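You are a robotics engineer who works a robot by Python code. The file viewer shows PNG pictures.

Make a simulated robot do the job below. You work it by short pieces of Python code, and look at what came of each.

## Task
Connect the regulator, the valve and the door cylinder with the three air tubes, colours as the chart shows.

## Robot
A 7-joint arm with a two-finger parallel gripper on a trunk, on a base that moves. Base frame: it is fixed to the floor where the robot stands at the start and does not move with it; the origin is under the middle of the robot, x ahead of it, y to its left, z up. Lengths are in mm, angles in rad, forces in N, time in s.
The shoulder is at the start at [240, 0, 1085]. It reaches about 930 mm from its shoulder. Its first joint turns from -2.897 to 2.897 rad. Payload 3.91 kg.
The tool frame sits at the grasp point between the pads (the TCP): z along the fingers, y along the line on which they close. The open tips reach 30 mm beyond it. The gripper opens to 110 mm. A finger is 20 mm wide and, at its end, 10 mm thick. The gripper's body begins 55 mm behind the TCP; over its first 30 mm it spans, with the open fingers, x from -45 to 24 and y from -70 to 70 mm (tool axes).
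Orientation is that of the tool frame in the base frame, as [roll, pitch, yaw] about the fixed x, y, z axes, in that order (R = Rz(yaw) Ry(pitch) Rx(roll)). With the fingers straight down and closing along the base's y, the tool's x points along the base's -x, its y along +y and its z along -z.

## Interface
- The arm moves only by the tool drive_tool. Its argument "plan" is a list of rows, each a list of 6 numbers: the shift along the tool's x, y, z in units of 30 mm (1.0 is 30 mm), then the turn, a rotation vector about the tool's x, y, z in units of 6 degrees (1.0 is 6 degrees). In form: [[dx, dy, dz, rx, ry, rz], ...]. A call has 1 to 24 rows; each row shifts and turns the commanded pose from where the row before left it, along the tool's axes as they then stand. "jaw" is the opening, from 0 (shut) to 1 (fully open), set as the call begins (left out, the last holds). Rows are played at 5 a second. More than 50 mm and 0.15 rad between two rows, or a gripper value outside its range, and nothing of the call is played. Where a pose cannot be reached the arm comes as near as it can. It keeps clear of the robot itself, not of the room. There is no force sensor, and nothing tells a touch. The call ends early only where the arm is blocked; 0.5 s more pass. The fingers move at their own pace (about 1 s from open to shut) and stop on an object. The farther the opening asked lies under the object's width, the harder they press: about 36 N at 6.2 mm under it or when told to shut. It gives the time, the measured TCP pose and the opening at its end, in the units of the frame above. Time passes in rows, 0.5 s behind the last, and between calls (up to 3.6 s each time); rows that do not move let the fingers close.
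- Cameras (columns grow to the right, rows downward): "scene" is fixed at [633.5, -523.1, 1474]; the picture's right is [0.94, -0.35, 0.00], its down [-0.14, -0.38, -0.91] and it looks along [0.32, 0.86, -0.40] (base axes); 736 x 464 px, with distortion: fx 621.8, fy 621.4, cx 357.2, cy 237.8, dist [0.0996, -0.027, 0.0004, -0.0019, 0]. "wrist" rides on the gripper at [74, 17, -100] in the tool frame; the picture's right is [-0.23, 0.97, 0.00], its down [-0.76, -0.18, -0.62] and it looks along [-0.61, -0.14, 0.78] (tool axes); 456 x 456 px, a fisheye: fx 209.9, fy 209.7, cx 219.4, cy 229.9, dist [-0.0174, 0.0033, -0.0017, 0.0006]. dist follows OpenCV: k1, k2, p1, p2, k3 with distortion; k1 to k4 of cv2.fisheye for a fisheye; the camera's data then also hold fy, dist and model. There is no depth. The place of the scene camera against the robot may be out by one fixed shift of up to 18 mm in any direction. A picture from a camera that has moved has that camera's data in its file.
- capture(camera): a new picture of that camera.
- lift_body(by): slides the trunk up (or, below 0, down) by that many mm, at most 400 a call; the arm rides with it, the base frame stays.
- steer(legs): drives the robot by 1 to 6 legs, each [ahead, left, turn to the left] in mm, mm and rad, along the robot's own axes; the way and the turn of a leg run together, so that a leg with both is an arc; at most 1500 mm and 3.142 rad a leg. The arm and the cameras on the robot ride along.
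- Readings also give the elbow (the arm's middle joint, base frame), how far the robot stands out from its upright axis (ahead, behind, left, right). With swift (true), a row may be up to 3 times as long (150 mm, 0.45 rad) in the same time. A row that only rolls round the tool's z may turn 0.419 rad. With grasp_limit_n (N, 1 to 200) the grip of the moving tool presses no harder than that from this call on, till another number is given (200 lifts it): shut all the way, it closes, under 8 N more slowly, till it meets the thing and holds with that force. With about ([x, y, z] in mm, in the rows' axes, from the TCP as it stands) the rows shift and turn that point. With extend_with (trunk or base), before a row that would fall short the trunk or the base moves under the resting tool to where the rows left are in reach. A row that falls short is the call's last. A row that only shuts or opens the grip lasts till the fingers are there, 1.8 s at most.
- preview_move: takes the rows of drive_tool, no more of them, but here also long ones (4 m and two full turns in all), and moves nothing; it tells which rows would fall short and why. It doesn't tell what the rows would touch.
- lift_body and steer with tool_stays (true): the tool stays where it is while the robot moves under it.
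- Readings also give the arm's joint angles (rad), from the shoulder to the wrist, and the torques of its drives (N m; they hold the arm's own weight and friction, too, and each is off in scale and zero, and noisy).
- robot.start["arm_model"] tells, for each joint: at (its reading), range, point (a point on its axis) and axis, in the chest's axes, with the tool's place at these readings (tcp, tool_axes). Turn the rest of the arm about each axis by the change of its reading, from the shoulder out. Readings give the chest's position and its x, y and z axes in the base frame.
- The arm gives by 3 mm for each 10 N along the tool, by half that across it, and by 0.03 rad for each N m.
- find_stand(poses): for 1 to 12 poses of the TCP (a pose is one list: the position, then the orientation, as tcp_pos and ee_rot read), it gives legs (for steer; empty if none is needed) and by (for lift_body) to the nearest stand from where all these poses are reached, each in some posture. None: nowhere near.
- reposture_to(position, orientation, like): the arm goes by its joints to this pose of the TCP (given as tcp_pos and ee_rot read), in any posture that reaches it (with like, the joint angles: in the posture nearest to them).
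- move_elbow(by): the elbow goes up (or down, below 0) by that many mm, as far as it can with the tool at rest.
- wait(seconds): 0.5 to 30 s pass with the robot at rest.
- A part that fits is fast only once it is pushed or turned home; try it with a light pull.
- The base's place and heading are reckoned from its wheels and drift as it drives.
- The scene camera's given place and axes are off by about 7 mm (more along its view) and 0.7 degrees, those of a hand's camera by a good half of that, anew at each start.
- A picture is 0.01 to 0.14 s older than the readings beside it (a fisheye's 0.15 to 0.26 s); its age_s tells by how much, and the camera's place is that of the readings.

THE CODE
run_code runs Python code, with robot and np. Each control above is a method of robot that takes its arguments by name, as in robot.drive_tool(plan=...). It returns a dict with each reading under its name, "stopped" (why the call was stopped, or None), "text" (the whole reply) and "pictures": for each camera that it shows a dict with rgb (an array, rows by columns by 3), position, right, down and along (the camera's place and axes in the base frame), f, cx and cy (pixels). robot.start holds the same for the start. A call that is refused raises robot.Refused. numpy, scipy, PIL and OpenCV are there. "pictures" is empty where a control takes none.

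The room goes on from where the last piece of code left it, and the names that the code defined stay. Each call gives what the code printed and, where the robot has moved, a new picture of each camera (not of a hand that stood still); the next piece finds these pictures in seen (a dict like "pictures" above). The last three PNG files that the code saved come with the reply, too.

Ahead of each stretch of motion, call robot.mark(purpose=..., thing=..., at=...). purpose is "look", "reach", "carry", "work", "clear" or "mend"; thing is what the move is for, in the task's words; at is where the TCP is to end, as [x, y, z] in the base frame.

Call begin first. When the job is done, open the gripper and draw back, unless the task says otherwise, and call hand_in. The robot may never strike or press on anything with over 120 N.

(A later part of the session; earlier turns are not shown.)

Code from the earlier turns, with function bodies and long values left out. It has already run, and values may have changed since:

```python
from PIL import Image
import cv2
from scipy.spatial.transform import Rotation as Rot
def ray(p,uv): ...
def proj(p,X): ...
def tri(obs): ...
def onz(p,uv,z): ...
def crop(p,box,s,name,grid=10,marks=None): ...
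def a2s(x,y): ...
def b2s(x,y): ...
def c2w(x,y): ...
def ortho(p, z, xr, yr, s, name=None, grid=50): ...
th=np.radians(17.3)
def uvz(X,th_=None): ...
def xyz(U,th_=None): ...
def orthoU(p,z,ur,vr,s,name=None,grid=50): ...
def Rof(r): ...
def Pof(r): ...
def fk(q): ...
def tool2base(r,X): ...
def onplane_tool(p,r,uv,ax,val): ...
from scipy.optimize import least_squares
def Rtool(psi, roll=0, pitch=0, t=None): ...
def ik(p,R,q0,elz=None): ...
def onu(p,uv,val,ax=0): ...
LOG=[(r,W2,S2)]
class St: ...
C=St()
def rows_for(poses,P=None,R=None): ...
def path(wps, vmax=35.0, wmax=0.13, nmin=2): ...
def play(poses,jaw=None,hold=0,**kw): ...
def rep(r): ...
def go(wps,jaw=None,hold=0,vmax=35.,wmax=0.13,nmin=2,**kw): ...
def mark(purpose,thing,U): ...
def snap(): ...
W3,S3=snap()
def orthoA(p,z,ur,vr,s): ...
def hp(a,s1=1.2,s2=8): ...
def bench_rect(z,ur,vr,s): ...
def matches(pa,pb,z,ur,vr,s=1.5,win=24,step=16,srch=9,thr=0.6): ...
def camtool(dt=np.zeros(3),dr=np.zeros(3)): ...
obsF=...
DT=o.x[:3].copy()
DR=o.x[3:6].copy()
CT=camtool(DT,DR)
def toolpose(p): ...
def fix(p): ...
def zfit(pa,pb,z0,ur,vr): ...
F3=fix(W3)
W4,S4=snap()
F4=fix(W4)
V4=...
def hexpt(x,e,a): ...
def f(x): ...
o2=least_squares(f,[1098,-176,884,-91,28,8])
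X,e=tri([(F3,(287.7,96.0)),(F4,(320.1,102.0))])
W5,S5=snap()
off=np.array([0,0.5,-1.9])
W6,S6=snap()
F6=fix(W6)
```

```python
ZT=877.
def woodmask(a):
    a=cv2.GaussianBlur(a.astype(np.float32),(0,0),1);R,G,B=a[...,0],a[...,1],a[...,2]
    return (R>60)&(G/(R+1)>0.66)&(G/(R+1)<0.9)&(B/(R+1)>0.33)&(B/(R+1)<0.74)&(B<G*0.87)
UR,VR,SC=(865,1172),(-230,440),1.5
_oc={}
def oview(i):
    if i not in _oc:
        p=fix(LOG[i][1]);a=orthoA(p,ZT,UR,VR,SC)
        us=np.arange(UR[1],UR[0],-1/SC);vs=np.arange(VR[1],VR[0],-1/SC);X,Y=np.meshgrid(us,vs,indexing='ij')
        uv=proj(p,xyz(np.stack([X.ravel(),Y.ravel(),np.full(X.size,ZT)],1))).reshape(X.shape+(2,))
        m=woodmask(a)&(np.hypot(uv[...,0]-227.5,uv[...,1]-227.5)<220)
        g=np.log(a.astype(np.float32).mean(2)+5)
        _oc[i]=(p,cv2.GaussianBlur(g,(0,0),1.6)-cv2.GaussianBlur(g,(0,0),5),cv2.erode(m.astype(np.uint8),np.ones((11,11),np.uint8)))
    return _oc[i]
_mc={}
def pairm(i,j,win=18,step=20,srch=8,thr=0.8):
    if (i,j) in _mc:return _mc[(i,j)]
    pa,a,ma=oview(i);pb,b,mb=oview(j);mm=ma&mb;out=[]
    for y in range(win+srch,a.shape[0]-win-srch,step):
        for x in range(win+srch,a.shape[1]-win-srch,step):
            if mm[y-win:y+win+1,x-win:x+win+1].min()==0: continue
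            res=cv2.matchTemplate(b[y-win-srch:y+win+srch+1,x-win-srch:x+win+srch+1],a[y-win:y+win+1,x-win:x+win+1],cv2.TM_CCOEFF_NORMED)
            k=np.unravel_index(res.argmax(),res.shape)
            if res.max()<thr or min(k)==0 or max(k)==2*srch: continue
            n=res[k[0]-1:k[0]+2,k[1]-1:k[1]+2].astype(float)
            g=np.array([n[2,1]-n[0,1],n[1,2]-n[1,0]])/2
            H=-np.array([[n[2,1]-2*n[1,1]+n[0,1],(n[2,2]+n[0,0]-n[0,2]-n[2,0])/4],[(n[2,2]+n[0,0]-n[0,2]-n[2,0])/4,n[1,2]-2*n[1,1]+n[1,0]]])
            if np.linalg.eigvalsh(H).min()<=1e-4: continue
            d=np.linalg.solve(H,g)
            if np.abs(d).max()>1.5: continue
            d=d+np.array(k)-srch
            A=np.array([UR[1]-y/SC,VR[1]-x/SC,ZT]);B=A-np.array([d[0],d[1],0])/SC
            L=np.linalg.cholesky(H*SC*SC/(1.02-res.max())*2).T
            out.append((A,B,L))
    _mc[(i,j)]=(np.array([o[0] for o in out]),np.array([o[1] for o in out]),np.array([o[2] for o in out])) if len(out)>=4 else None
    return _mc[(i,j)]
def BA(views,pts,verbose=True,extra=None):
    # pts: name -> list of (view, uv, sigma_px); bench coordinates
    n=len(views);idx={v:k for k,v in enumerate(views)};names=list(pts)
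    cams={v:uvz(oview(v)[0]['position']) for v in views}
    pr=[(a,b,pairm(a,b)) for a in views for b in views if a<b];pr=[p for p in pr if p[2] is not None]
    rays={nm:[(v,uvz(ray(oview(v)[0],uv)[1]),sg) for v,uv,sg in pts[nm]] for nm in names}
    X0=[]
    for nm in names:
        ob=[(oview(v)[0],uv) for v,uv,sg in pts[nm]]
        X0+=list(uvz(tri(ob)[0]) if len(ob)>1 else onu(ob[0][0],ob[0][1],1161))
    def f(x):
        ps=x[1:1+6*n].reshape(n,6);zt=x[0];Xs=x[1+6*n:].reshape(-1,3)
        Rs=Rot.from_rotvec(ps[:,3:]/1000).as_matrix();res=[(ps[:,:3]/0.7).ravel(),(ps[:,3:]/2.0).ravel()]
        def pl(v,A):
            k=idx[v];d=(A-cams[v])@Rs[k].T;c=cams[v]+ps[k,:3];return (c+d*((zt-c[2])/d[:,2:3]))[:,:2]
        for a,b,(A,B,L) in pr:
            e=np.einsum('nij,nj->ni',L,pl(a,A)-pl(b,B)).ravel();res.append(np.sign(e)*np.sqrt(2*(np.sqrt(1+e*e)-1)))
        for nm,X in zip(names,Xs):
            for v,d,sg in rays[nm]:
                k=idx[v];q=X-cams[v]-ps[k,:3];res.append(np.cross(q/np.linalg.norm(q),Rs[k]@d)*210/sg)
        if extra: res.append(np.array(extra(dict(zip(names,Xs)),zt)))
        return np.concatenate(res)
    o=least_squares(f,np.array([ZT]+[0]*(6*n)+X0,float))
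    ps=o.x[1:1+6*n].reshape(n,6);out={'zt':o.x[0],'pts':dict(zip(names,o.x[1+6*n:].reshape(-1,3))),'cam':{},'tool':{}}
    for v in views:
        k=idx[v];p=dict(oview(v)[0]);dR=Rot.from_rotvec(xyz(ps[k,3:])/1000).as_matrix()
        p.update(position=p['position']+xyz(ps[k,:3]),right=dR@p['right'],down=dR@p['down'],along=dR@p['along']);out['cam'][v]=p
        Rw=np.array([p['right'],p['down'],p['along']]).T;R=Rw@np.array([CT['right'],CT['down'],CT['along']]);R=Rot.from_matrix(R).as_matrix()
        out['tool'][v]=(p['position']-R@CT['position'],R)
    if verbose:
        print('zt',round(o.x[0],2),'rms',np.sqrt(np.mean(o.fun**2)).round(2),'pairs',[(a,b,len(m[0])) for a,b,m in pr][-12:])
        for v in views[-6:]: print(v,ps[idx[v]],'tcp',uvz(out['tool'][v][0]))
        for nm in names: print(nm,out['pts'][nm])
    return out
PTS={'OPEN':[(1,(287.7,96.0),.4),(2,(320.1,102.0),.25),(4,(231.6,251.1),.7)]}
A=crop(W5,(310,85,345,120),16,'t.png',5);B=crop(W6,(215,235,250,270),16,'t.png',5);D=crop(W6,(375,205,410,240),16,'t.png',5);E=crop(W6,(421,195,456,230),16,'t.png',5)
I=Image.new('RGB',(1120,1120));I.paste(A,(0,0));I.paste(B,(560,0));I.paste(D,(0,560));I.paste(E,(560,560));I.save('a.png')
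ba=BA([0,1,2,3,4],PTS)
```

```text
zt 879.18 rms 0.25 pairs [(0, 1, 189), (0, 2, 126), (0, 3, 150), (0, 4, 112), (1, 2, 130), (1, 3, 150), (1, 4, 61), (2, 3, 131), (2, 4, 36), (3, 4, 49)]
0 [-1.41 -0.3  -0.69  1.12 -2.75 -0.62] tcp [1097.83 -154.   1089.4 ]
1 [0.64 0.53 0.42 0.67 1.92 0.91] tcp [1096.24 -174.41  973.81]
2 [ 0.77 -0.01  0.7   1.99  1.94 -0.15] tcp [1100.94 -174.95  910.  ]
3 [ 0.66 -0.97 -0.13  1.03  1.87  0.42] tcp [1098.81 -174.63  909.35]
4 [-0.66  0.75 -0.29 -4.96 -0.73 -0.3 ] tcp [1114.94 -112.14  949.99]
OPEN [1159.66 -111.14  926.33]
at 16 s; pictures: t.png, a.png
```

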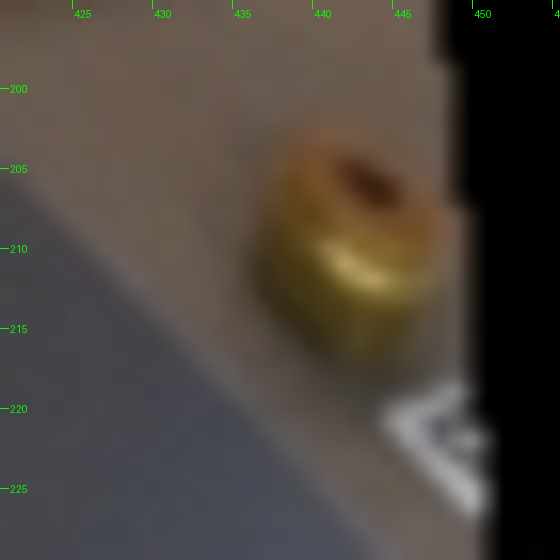

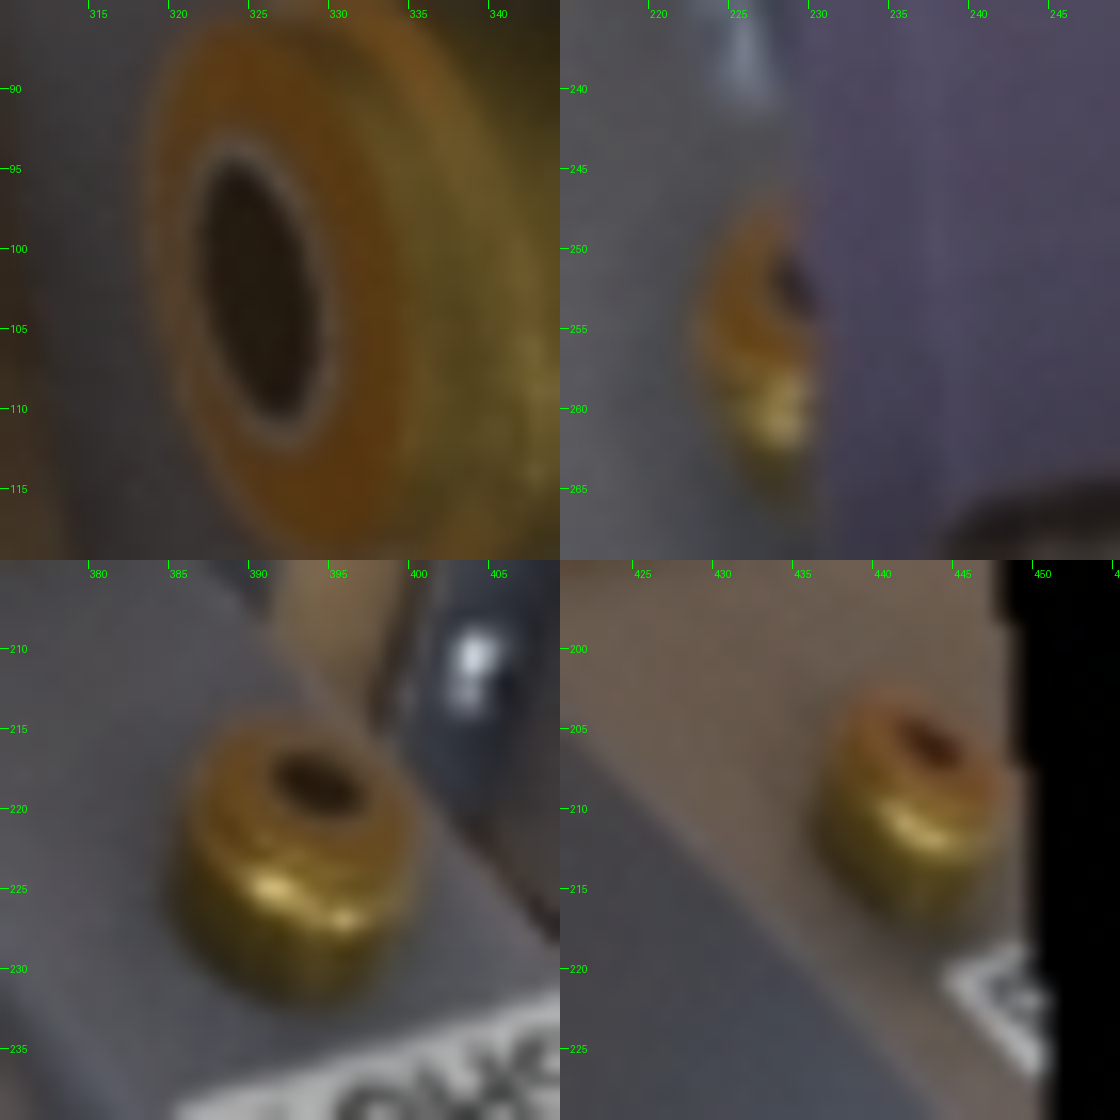

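```python
def BA2(views,pts,verbose=True,extra=None,wp=3.0,show=6):
    n=len(views);idx={v:k for k,v in enumerate(views)};names=list(pts)
    Bm=Rot.from_euler('z',-th).as_matrix()
    T={v:(Bm@toolpose(LOG[v][1])[0],Bm@toolpose(LOG[v][1])[1]) for v in views}
    # mean of the two pose readings where both exist
    Tm={v:((T[v][0]+Bm@Pof(LOG[v][0]))/2,T[v][1]) for v in views}
    Rct=np.array([CT['right'],CT['down'],CT['along']]).T
    def camdir(v,A): # ray in camera axes of the ortho point A
        d=(A-(T[v][0]+T[v][1]@CT['position']))@(T[v][1]@Rct);return d
    pr=[]
    for a in views:
        for b in views:
            if a<b and pairm(a,b) is not None:
                A,B,L=pairm(a,b);k=np.linspace(0,len(A)-1,min(len(A),60)).astype(int);pr.append((a,b,camdir(a,A[k]),camdir(b,B[k]),L[k]))
    cid=dict(W3);cid.update(position=np.zeros(3),right=np.eye(3)[0],down=np.eye(3)[1],along=np.eye(3)[2])
    rays={nm:[(v,ray(cid,uv)[1],sg) for v,uv,sg in pts[nm] if v in idx] for nm in names}
    names=[nm for nm in names if rays[nm]]
    X0=[]
    for nm in names:
        ob=[(oview(v)[0],uv) for v,uv,sg in pts[nm] if v in idx]
        X0+=list(uvz(tri(ob)[0]) if len(ob)>1 else onu(ob[0][0],ob[0][1],1160))
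    def unpack(x):
        c=camtool(x[1:4],x[4:7]/1000);Rc=np.array([c['right'],c['down'],c['along']]).T
        ps=x[9:9+6*n].reshape(n,6);dR=Rot.from_rotvec(ps[:,3:]/1000).as_matrix()
        tl={v:(Tm[v][0]+ps[idx[v],:3],dR[idx[v]]@Tm[v][1]) for v in views}
        cm={v:(tl[v][0]+tl[v][1]@c['position'],tl[v][1]@Rc) for v in views}
        return c,ps,tl,cm,x[9+6*n:].reshape(-1,3)
    def f(x):
        c,ps,tl,cm,Xs=unpack(x);zt=x[0]
        res=[(ps[:,:3]/0.6).ravel(),(ps[:,3:]/1.5).ravel(),x[1:4]/3,x[4:7]/6,[(x[7]-10)/1,x[8]/0.7]]
        res.append(((proj(c,[[sx*x[7],y+np.sign(y)*x[8],30] for (sx,y),uv in obsF])-np.array([uv for _,uv in obsF]))/0.4).ravel())
        def pl(v,D):
            d=D@cm[v][1].T;o=cm[v][0];return (o+d*((zt-o[2])/d[:,2:3]))[:,:2]
        for a,b,A,B,L in pr:
            e=wp*np.einsum('nij,nj->ni',L,pl(a,A)-pl(b,B)).ravel();res.append(np.sign(e)*np.sqrt(2*(np.sqrt(1+e*e)-1)))
        for nm,X in zip(names,Xs):
            for v,d,sg in rays[nm]:
                q=X-cm[v][0];res.append(np.cross(q/np.linalg.norm(q),cm[v][1]@d)*210/sg)
        if extra: res.append(np.array(extra(dict(zip(names,Xs)),zt)))
        return np.concatenate(res)
    o=least_squares(f,np.array([ZT]+list(DT)+list(DR*1000)+[9.5,.6]+[0]*(6*n)+X0,float),max_nfev=25)
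    c,ps,tl,cm,Xs=unpack(o.x)
    out={'zt':o.x[0],'pts':dict(zip(names,Xs)),'tool':tl,'ct':c,'cam':{}}
    for v in views:
        p=dict(LOG[v][1]);Rw=Bm.T@cm[v][1];p.update(position=Bm.T@cm[v][0],right=Rw[:,0],down=Rw[:,1],along=Rw[:,2]);out['cam'][v]=p
    if verbose:
        sd=np.sqrt(np.diag(np.linalg.pinv(o.jac.T@o.jac)))
        print('zt',round(o.x[0],2),'+-',sd[0].round(2),'mount',o.x[1:9],'rms',np.sqrt(np.mean(o.fun**2)).round(2))
        for v in views[-show:]: print(v,ps[idx[v]],'tcp',tl[v][0],'n',sum(len(p[2]) for p in pr if v in p[:2]))
        for nm in names: print(nm,out['pts'][nm],[np.round(proj(out['cam'][v],xyz(out['pts'][nm]))-uv,1).tolist() for v,uv,sg in pts[nm] if v in idx])
    return out
PTS['OPEN']=[(1,(287.7,96.0),.4),(2,(320.1,102.0),.25),(3,(325.6,102.6),.25),(4,(231.4,251.5),.5)]
ba=BA2([0,1,2,3,4],PTS)
V5=[((0,120),(208.2,196.5)),((0,60),(220,194.2)),((1,120),(217.5,229.8)),((0,180),(202.6,193.5)),((0,0),(225.8,188.6)),((1,180),(212.7,225))]
def fitplug_tool(c,V,x0=(-2,0,25.4,0,0,0)):
    def pt(x,e,a):
        R=Rot.from_euler('xyz',np.radians(x[3:6])).as_matrix();a=np.radians(a)
        return x[:3]+R@np.array([-(e-.5)*27.5,7.9*np.cos(a),-7.9*np.sin(a)])
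    def f(x): return np.concatenate([(proj(c,pt(x,e,a))-uv)/0.4 for (e,a),uv in V]+[[x[1]/0.3,x[4]/1.5,x[5]/0.5]])
    o=least_squares(f,x0);return o.x,o.fun
print(fitplug_tool(ba['ct'],V5))
print('height of tcp over bench at grasp',ba['tool'][3][0][2]-ba['zt'])
```

```text
zt 879.27 +- 0.86 mount [ 0.44  0.68 -0.12 -2.65  2.91 -0.05  9.5   0.77] rms 0.58
0 [-1.35 -0.13 -0.78  1.12 -4.41 -0.58] tcp [1097.4  -154.26 1089.93] n 240
1 [0.17 0.46 0.72 0.41 0.15 0.86] tcp [1095.8  -174.49  974.08] n 240
2 [ 0.2  -0.03  0.45  1.35  0.34 -0.46] tcp [1100.55 -174.96  910.15] n 216
3 [ 0.86 -0.59 -0.16  0.44  0.26  0.09] tcp [1098.4  -174.64  909.5 ] n 229
4 [ 0.12  0.29 -0.23 -3.62 -3.25  0.02] tcp [1114.51 -112.07  950.29] n 205
OPEN [1159.34 -111.18  927.08] [[0.2, 0.2], [0.1, 0.0], [-0.1, 0.0], [0.8, 0.1]]
(array([-2.01, -0.09, 24.88,  0.22, -0.66,  0.22]), array([-0.49,  0.78, -0.05,  0.34,  0.74, -0.1 ,  0.45, -0.81, -0.2 , -0.55, -0.12,  0.25, -0.31, -0.44,  0.43]))
height of tcp over bench at grasp 30.232444645569558
at 16 s; pictures: none, as the robot has not moved
```

```python
P,R=ba['tool'][4];hole=ba['pts']['OPEN']
d=np.array([481.1,319.3])-proj(S6,xyz(hole));print('scene offset',d)
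pl=[P+R@np.array([x,0,25.3]) for x in (19.5,12,-16,-32)]
print(np.array(pl))
hexs=[P+R@np.array([11.8,7.9*np.cos(a),25.3-7.9*np.sin(a)]) for a in np.radians(np.arange(0,360,60))]
fing=[P+R@np.array([x,y,30]) for x in(-10,10) for y in(-17.2,7.2)]
crop(S6,(440,305,500,350),20,'a.png',5,marks=proj(S6,xyz(np.array(pl+hexs+fing+[hole])))+d)
```

```text
scene offset [ 1.35 -2.7 ]
[[1095.09 -112.23  924.94]
 [1102.59 -112.24  924.96]
 [1130.59 -112.27  925.04]
 [1146.59 -112.28  925.08]]
at 16 s; pictures: a.png
```

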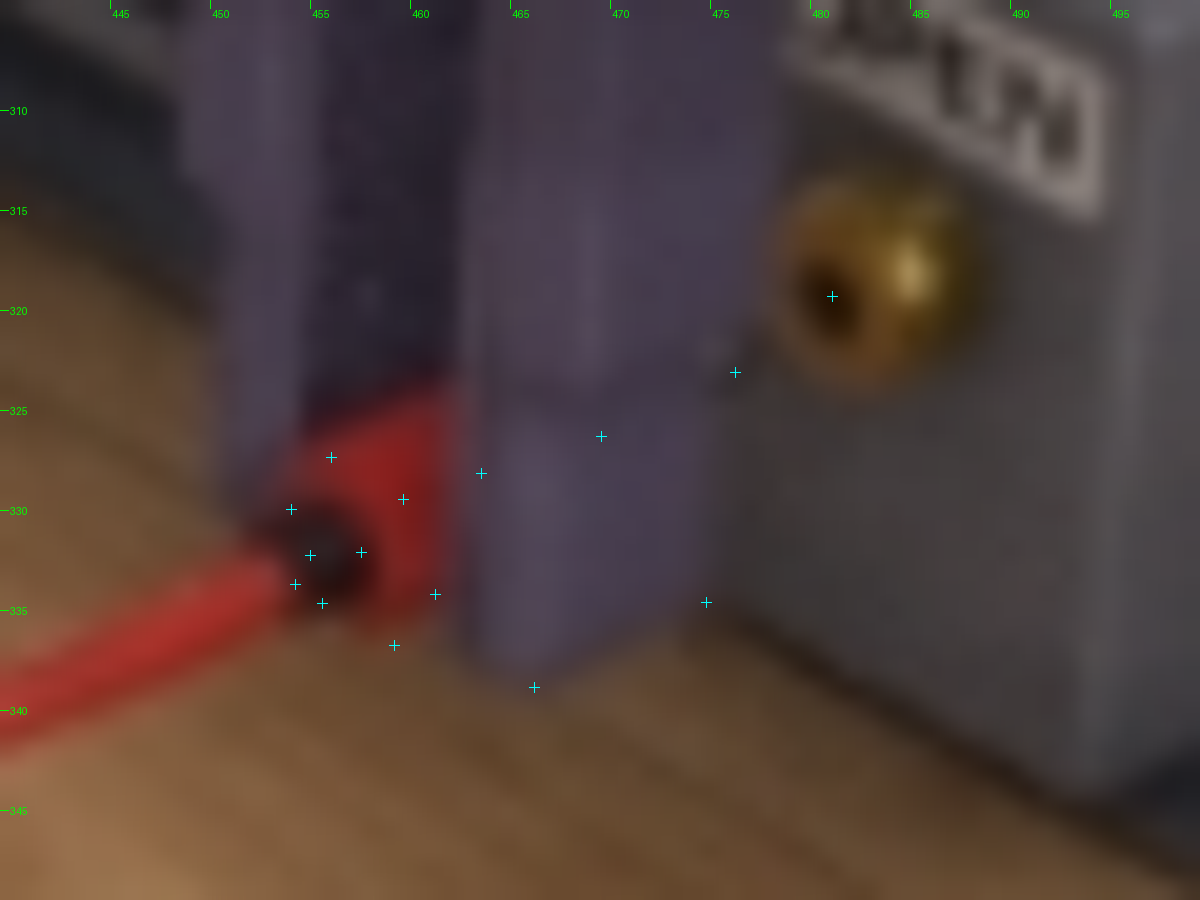

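```python
mark("work","push red air tube into cylinder port OPEN",[1144,-112,951])
def rel(steps,jaw=None,**kw):
    P=C.P.copy();poses=[]
    for d in steps:
        P=P+xyz(d);poses.append((P.copy(),C.R))
    return play(poses,jaw,**kw)
r=rel([[6,0.5,0.5],[4,0,0],[3,0,0],[3,0,0],[2.5,0,0]])
W7,S7=snap();print(uvz(toolpose(W7)[0]-C.P))
crop(W7,(180,175,270,275),11,'a.png');crop(S7,(440,295,520,355),13,'b.png')
```

```text
t 17.0 tcp [1130.2  -110.39  950.4 ] meas-cmd [-1.3   1.31 -1.4 ] rot [-0.21 -0.06 -0.08] w 14.3 q [-0.63  1.75  1.55  1.71 -1.75 -1.56 -1.08] elbow [ 931.  191. 1151.] tq [-0.2  16.84 -9.79  0.02  0.04  0.31 -0.07]
log 5
[ 1.5   1.84 -0.24]
at 17 s; pictures: scene, wrist, a.png, b.png
```

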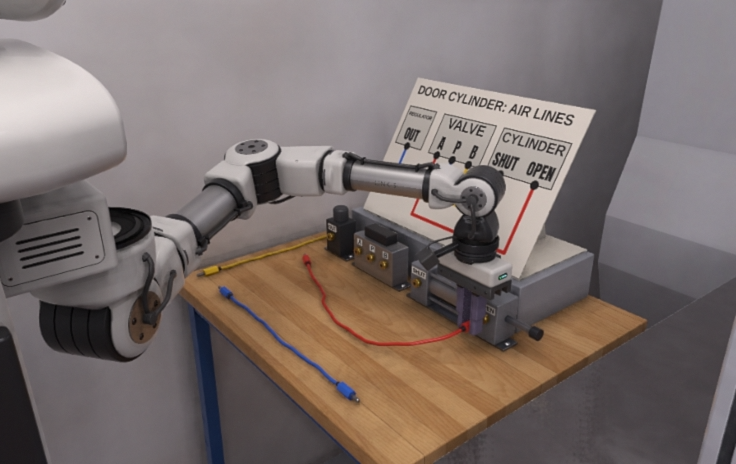

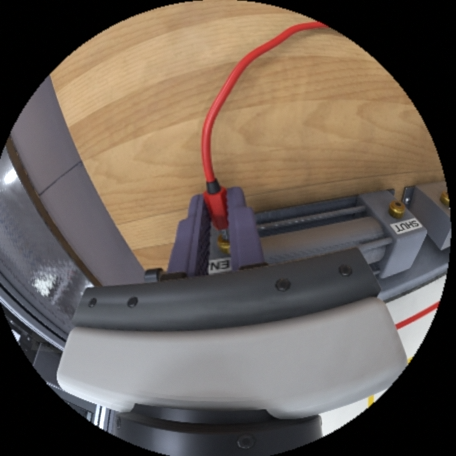

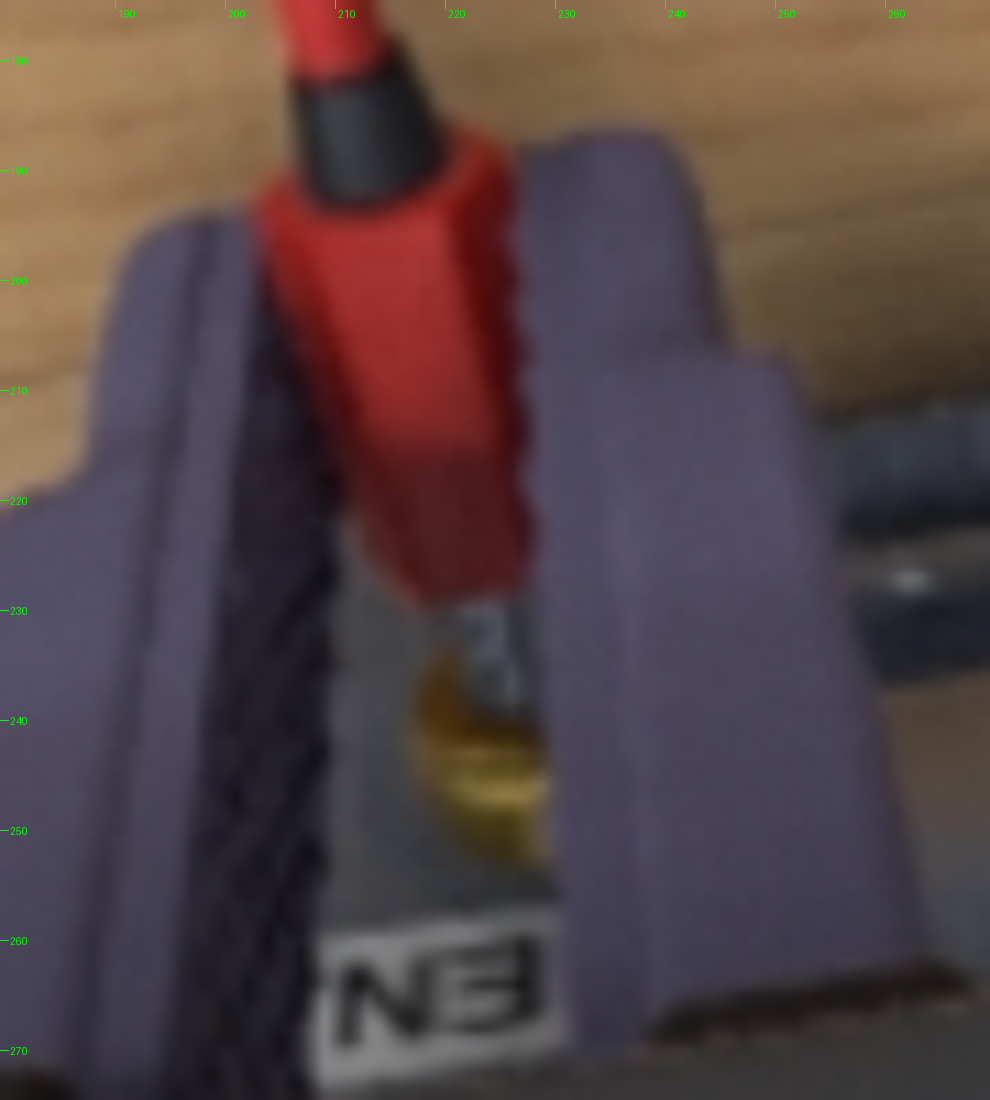

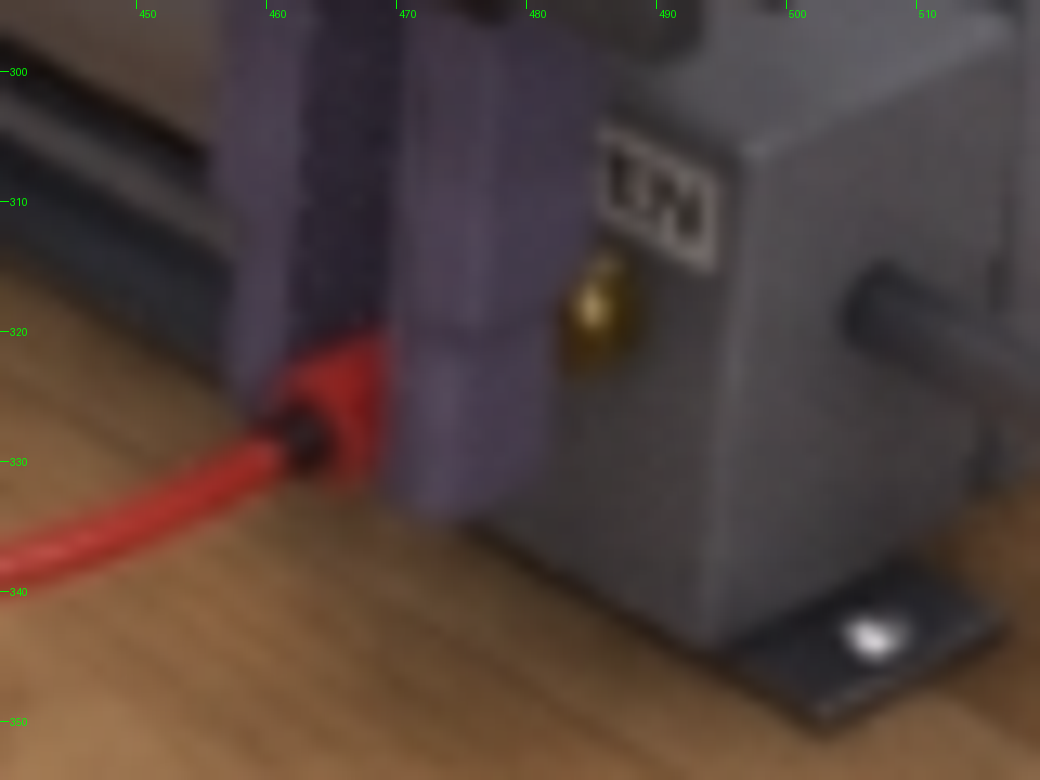

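```python
def force(r,tq0=(-0.02,0.0)):
    # horizontal force the hand exerts at the plug, from wrist joints 5 and 6 (bench axes)
    q=np.array(r['joint angles']);P,R,pts=fk(q);Cx=np.array(r['chest axes']).T
    tip=P+R@np.array([-30,0,25]);J=[]
    for i in range(7):
        dq=q.copy();dq[i]+=1e-4;P2,R2,_=fk(dq);J.append(uvz(Cx@((P2+R2@np.array([-30,0,25]))-tip))/1e-4/1000)
    J=np.array(J);t=np.array(r['joint torques'])
    return np.linalg.solve(J[4:6,:2],t[4:6]-np.array(tq0))
print(force(C.r))
r=rel([[3,0,0],[3,0,0],[3,0,0],[2.5,0,0],[2,0,0]])
print('F',force(r))
W8,S8=snap();print(uvz(toolpose(W8)[0]),uvz(toolpose(W8)[0]-C.P))
crop(W8,(180,175,270,275),11,'a.png');crop(S8,(440,295,520,355),13,'b.png')
```

```text
[ 0.86 -1.07]
t 18.3 tcp [1139.96 -111.02  951.3 ] meas-cmd [-5.04  0.68 -0.5 ] rot [-0.03  0.69 -0.13] w 14.3 q [-0.61  1.74  1.55  1.66 -1.75 -1.58 -1.05] elbow [ 936.  182. 1151.] tq [ -0.08  17.63 -10.52  -4.4    2.08   1.88   0.08]
F [11.96 -2.57]
log 6
[1141.49 -110.13  950.95] [-3.51  1.57 -0.85]
at 18 s; pictures: scene, wrist, a.png, b.png
```

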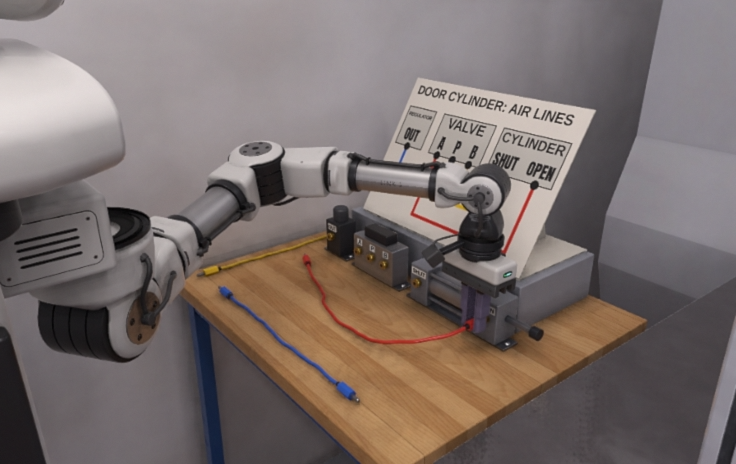

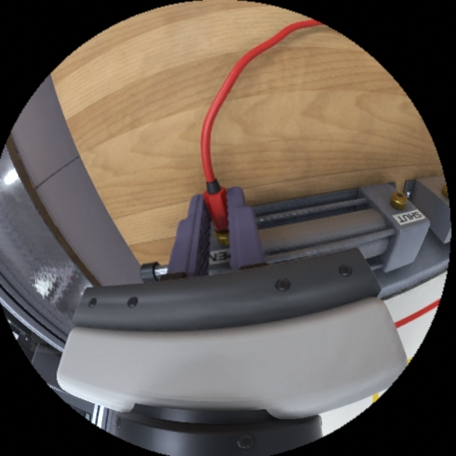

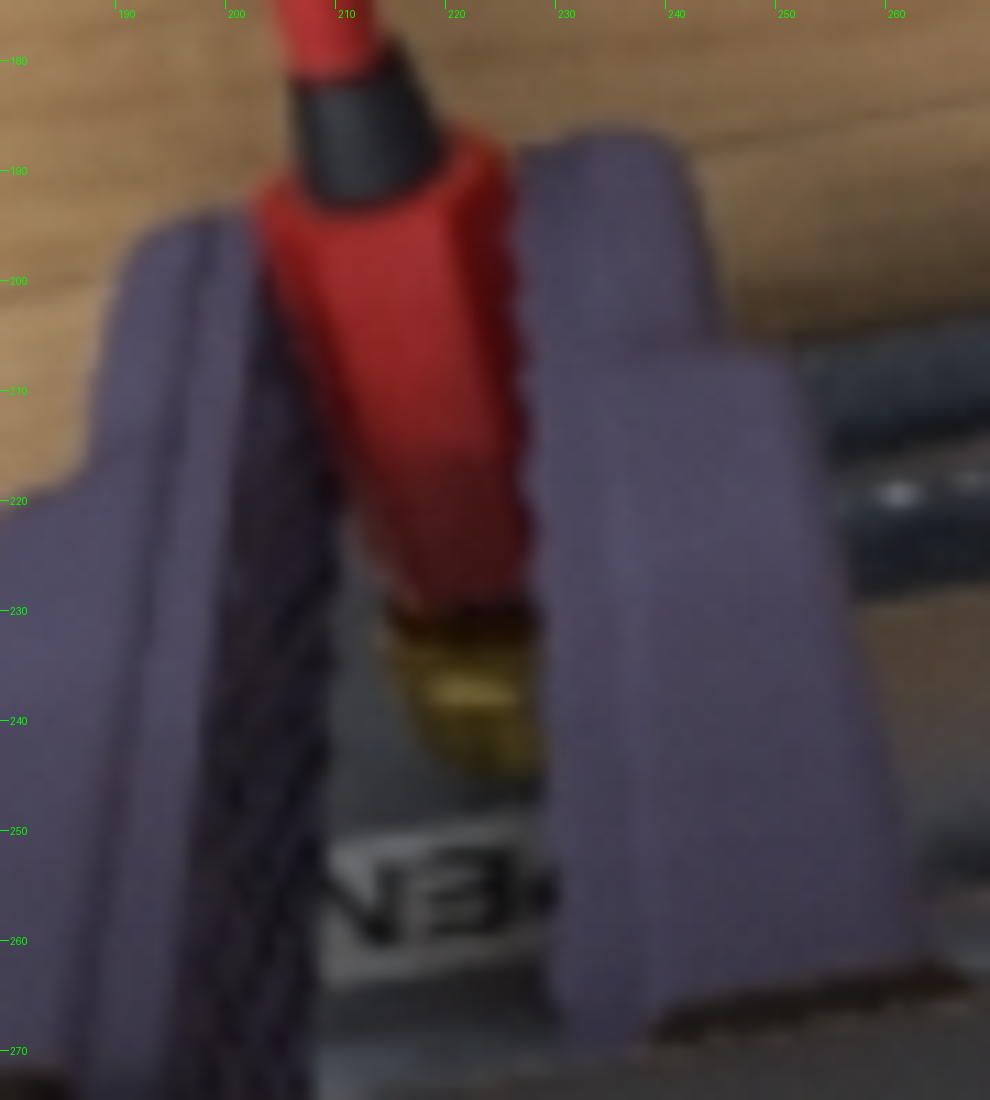

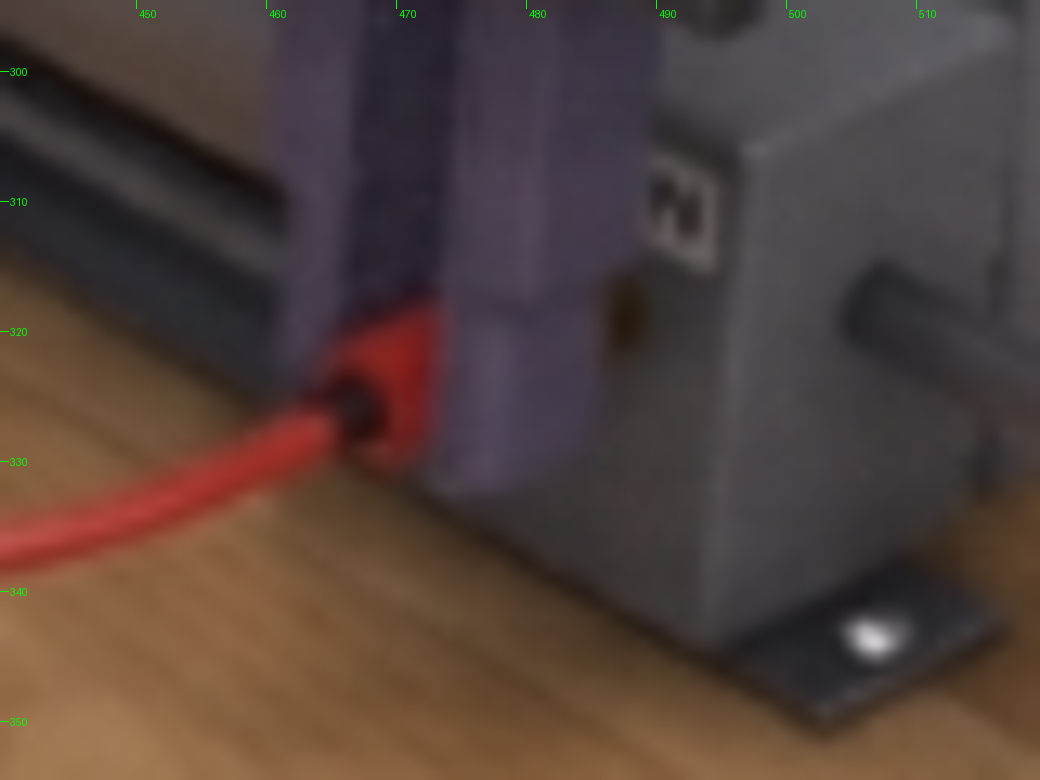

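```python
r=rel([[2,0,0],[2,0,0],[1,0,0]])
print('F',force(r))
W9,S9=snap();print(uvz(toolpose(W9)[0]),uvz(toolpose(W9)[0]-C.P))
crop(W9,(180,175,270,275),11,'a.png')
```

```text
t 19.3 tcp [1144.93 -111.52  950.  ] meas-cmd [-5.07  0.18 -1.8 ] rot [-0.09  1.03 -0.25] w 14.3 q [-0.6   1.74  1.55  1.64 -1.75 -1.58 -1.04] elbow [ 937.  183. 1148.] tq [  0.36  17.95 -11.72  -5.11   2.97   3.07  -0.03]
F [17.95 -4.91]
log 7
[1145.79 -108.96  950.67] [-4.21  2.74 -1.13]
at 19 s; pictures: scene, wrist, a.png
```

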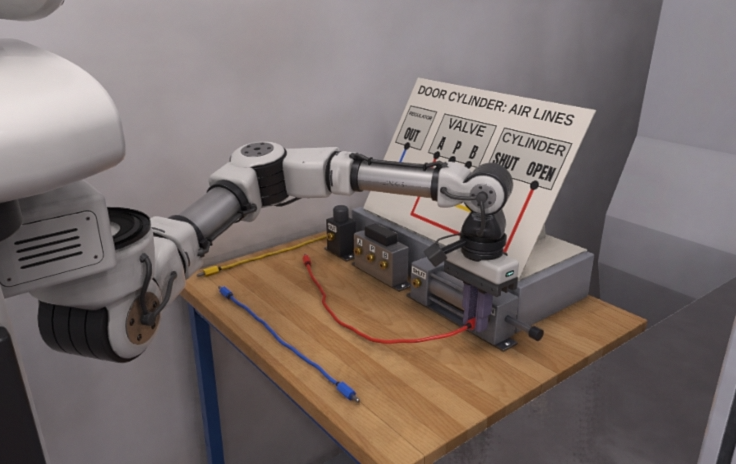

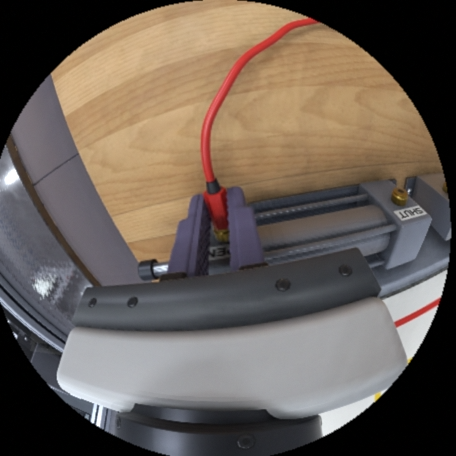

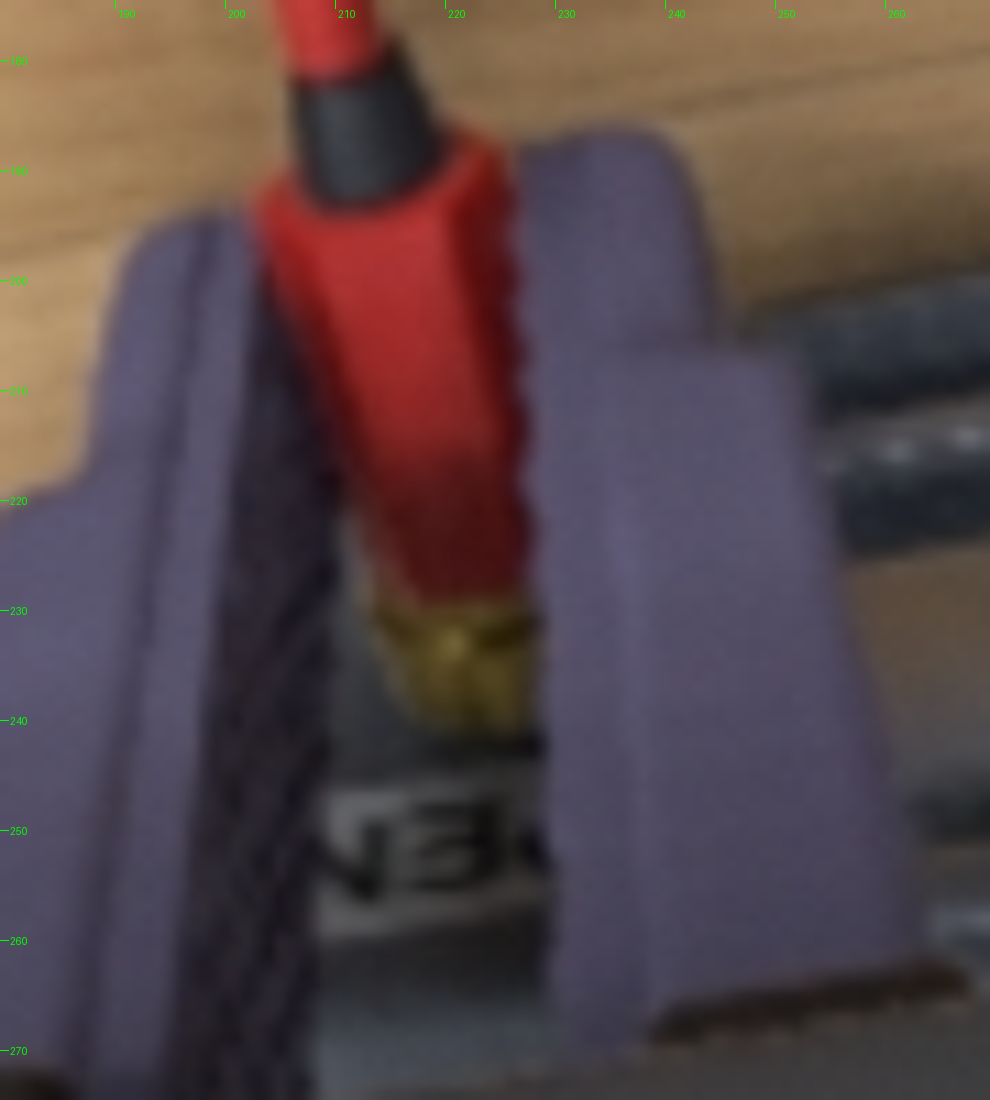

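```python
def shift(wa,wb,box=(262,190,350,250)):
    x0,y0,x1,y1=box
    a=cv2.resize(wa['rgb'].astype(np.float32).mean(2),None,fx=4,fy=4,interpolation=cv2.INTER_CUBIC);b=cv2.resize(wb['rgb'].astype(np.float32).mean(2),None,fx=4,fy=4,interpolation=cv2.INTER_CUBIC)
    res=cv2.matchTemplate(b[y0*4-32:y1*4+32,x0*4-32:x1*4+32],a[y0*4:y1*4,x0*4:x1*4],cv2.TM_CCOEFF_NORMED);k=np.unravel_index(res.argmax(),res.shape)
    return (k[1]-32)/4,(k[0]-32)/4,round(float(res.max()),2)
r=rel([[1.5,0.3,0],[1.5,0.3,0]])
print('F',force(r))
W10,S10=snap();print(uvz(toolpose(W10)[0]),uvz(toolpose(W10)[0]-C.P))
print(shift(W8,W9),shift(W9,W10),shift(W9,W10,(211,244,228,260)),shift(W9,W10,(204,180,226,200)))
crop(W10,(180,175,270,275),11,'a.png')
```

```text
t 19.9 tcp [1145.12 -111.58  950.1 ] meas-cmd [-7.88 -0.48 -1.7 ] rot [ 0.04  1.26 -0.25] w 14.3 q [-0.59  1.74  1.56  1.63 -1.76 -1.59 -1.03] elbow [ 937.  180. 1148.] tq [ -0.92  19.65 -12.14  -7.6    4.51   3.72   0.06]
F [25.13 -3.85]
log 8
[1146.42 -109.88  951.19] [-6.58  1.22 -0.61]
(np.float64(-0.75), np.float64(-3.75), 0.98) (np.float64(-0.5), np.float64(0.0), 0.99) (np.float64(0.0), np.float64(0.0), 0.99) (np.float64(0.0), np.float64(0.0), 1.0)
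at 20 s; pictures: scene, wrist, a.png
```

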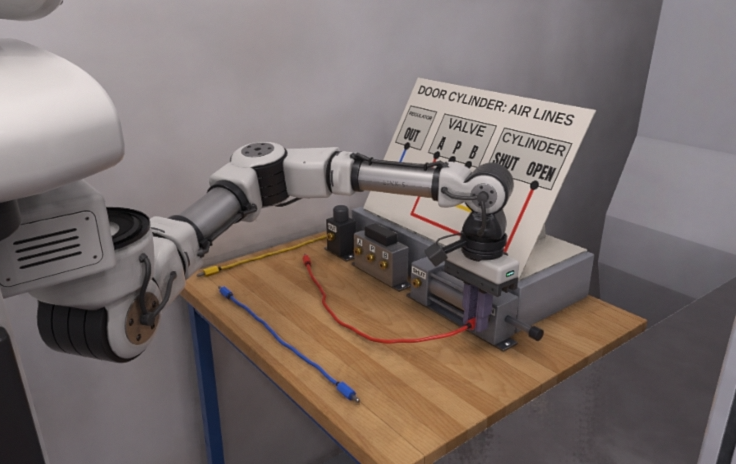

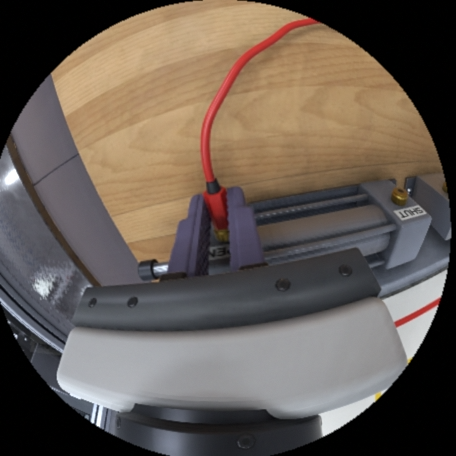

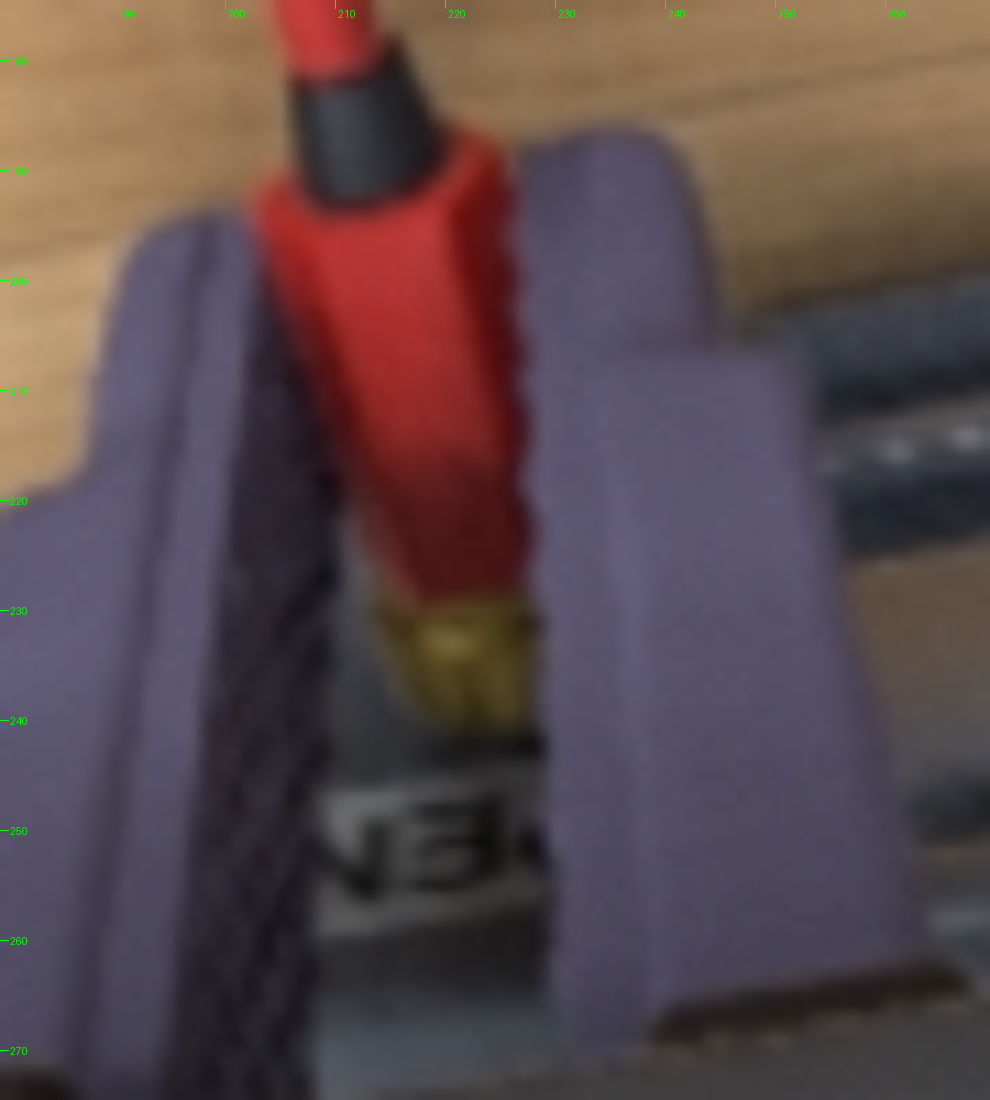

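```python
r=rel([[-5,-0.3,0],[-4,0,0],[-2.5,0,0]])
print('F',force(r))
W11,S11=snap();print(uvz(toolpose(W11)[0]),uvz(toolpose(W11)[0]-C.P))
print(shift(W10,W11,(211,244,228,260)),shift(W10,W11,(204,180,226,200)))
crop(W11,(180,175,270,275),11,'a.png')
orthoU(S11,884,(850,1250),(-200,480),1.8,'b.png')
```

```text
t 20.8 tcp [1143.82 -111.07  950.4 ] meas-cmd [ 2.32  0.33 -1.4 ] rot [-0.26 -0.11 -0.19] w 14.3 q [-0.61  1.74  1.55  1.66 -1.74 -1.57 -1.05] elbow [ 933.  185. 1148.] tq [-0.84 16.56 -9.69  1.82 -0.85 -0.56 -0.16]
F [-4.34  0.32]
log 9
[1145.73 -110.05  951.19] [ 4.23  1.35 -0.61]
(np.float64(0.0), np.float64(0.25), 0.98) (np.float64(0.0), np.float64(-0.25), 0.99)
at 21 s; pictures: scene, wrist, a.png, b.png
```

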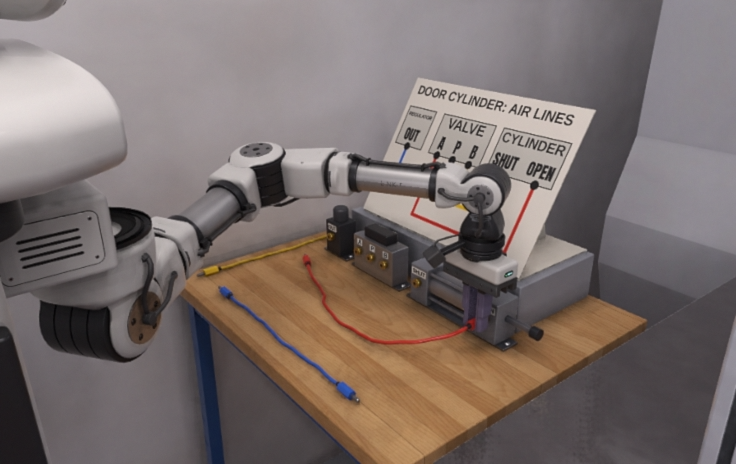

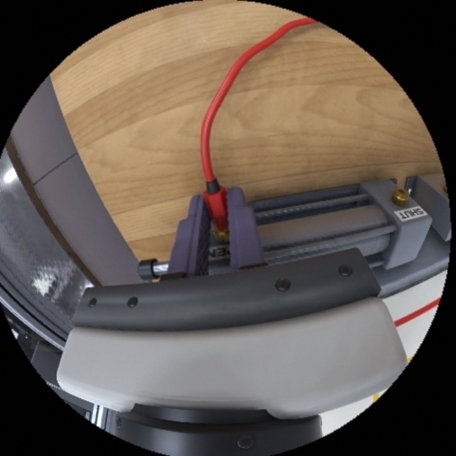

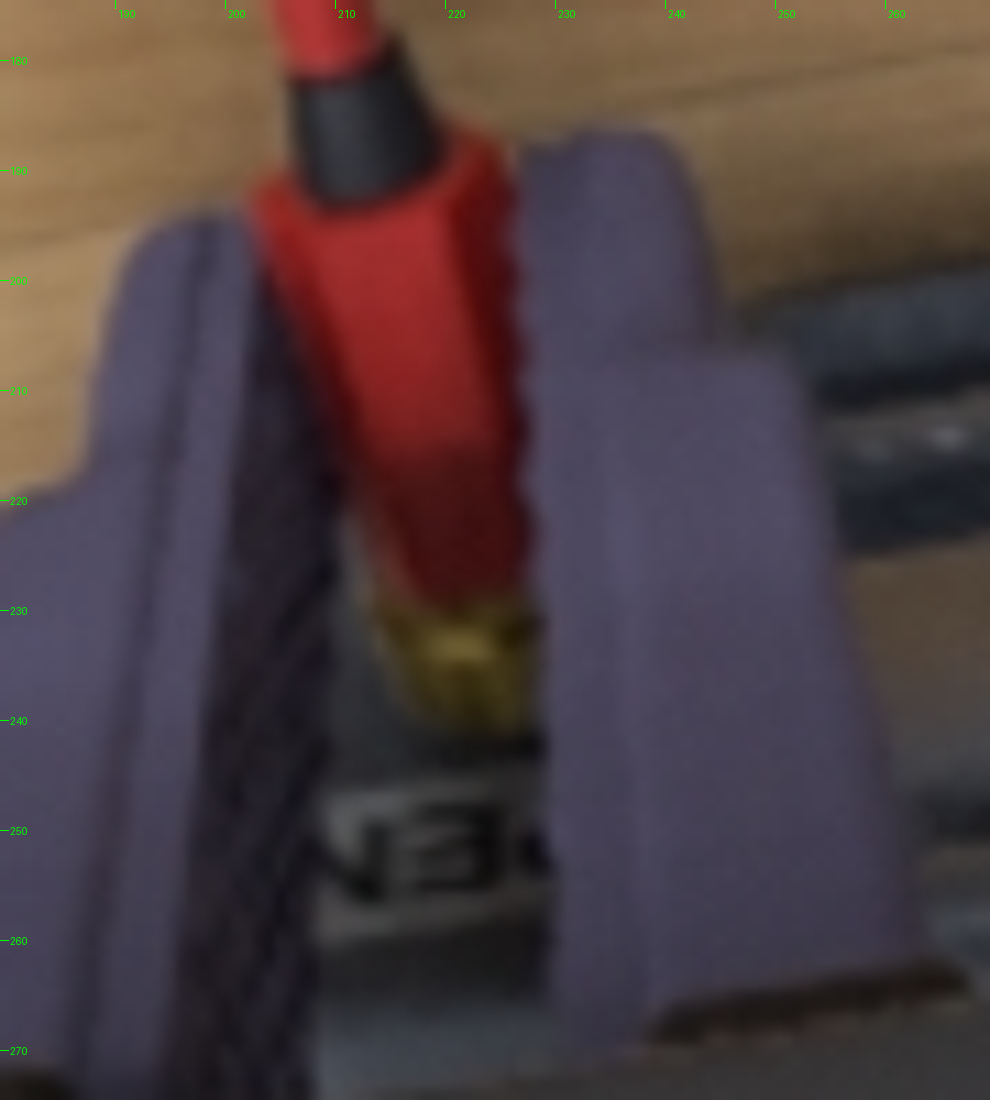

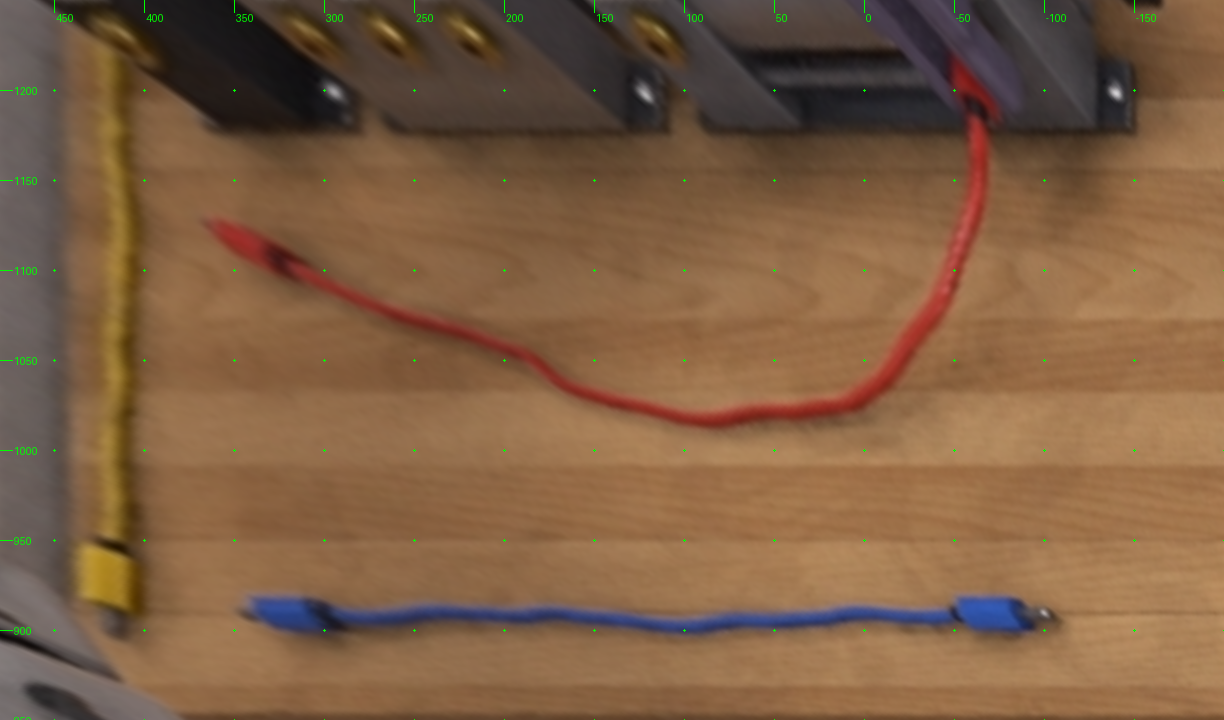

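```python
mark("clear","red air tube at cylinder port OPEN",[1138,-108,985])
P1=C.P+xyz([2,0,0])
play([(P1,C.R),(P1,C.R),(P1,C.R),(P1+xyz([0,0,10]),C.R),(P1+xyz([-4,2,33]),C.R)],jaw=0.33)
mark("reach","red air tube, left plug",[1110,338,910])
r=go([(np.array([1125,-60,1010.]),Rtool(8)),(np.array([1105,150,1020.]),Rtool(35)),(np.array([1100,325,1000.]),Rtool(60))],vmax=42)
W,S=snap();F=fix(W)
orthoU(F,884,(880,1400),(100,520),2.4,'a.png')
Image.fromarray(W['rgb']).resize((1368,1368),Image.BICUBIC).save('b.png')
```

```text
t 22.3 tcp [1138.55 -108.8   984.2 ] meas-cmd [-0.95  0.6  -0.6 ] rot [-0.03  0.06 -0.08] w 36.5 q [-0.62  1.79  1.51  1.66 -1.79 -1.61 -1.05] elbow [ 927.  184. 1165.] tq [-0.02 16.7  -9.49 -0.5  -0.19 -0.14  0.04]
t 25.3 tcp [1100.65  327.4   998.9 ] meas-cmd [ 0.65  2.4  -1.1 ] rot [-0.15 -0.15 -0.49] w 36.5 q [-1.33  1.78  1.5   1.46 -1.77 -1.66 -1.18] elbow [ 744.  343. 1164.] tq [-0.24 18.02 -9.41 -0.37  0.08  0.14 -0.15]
log 10
at 25 s; pictures: scene, wrist, a.png, b.png
```

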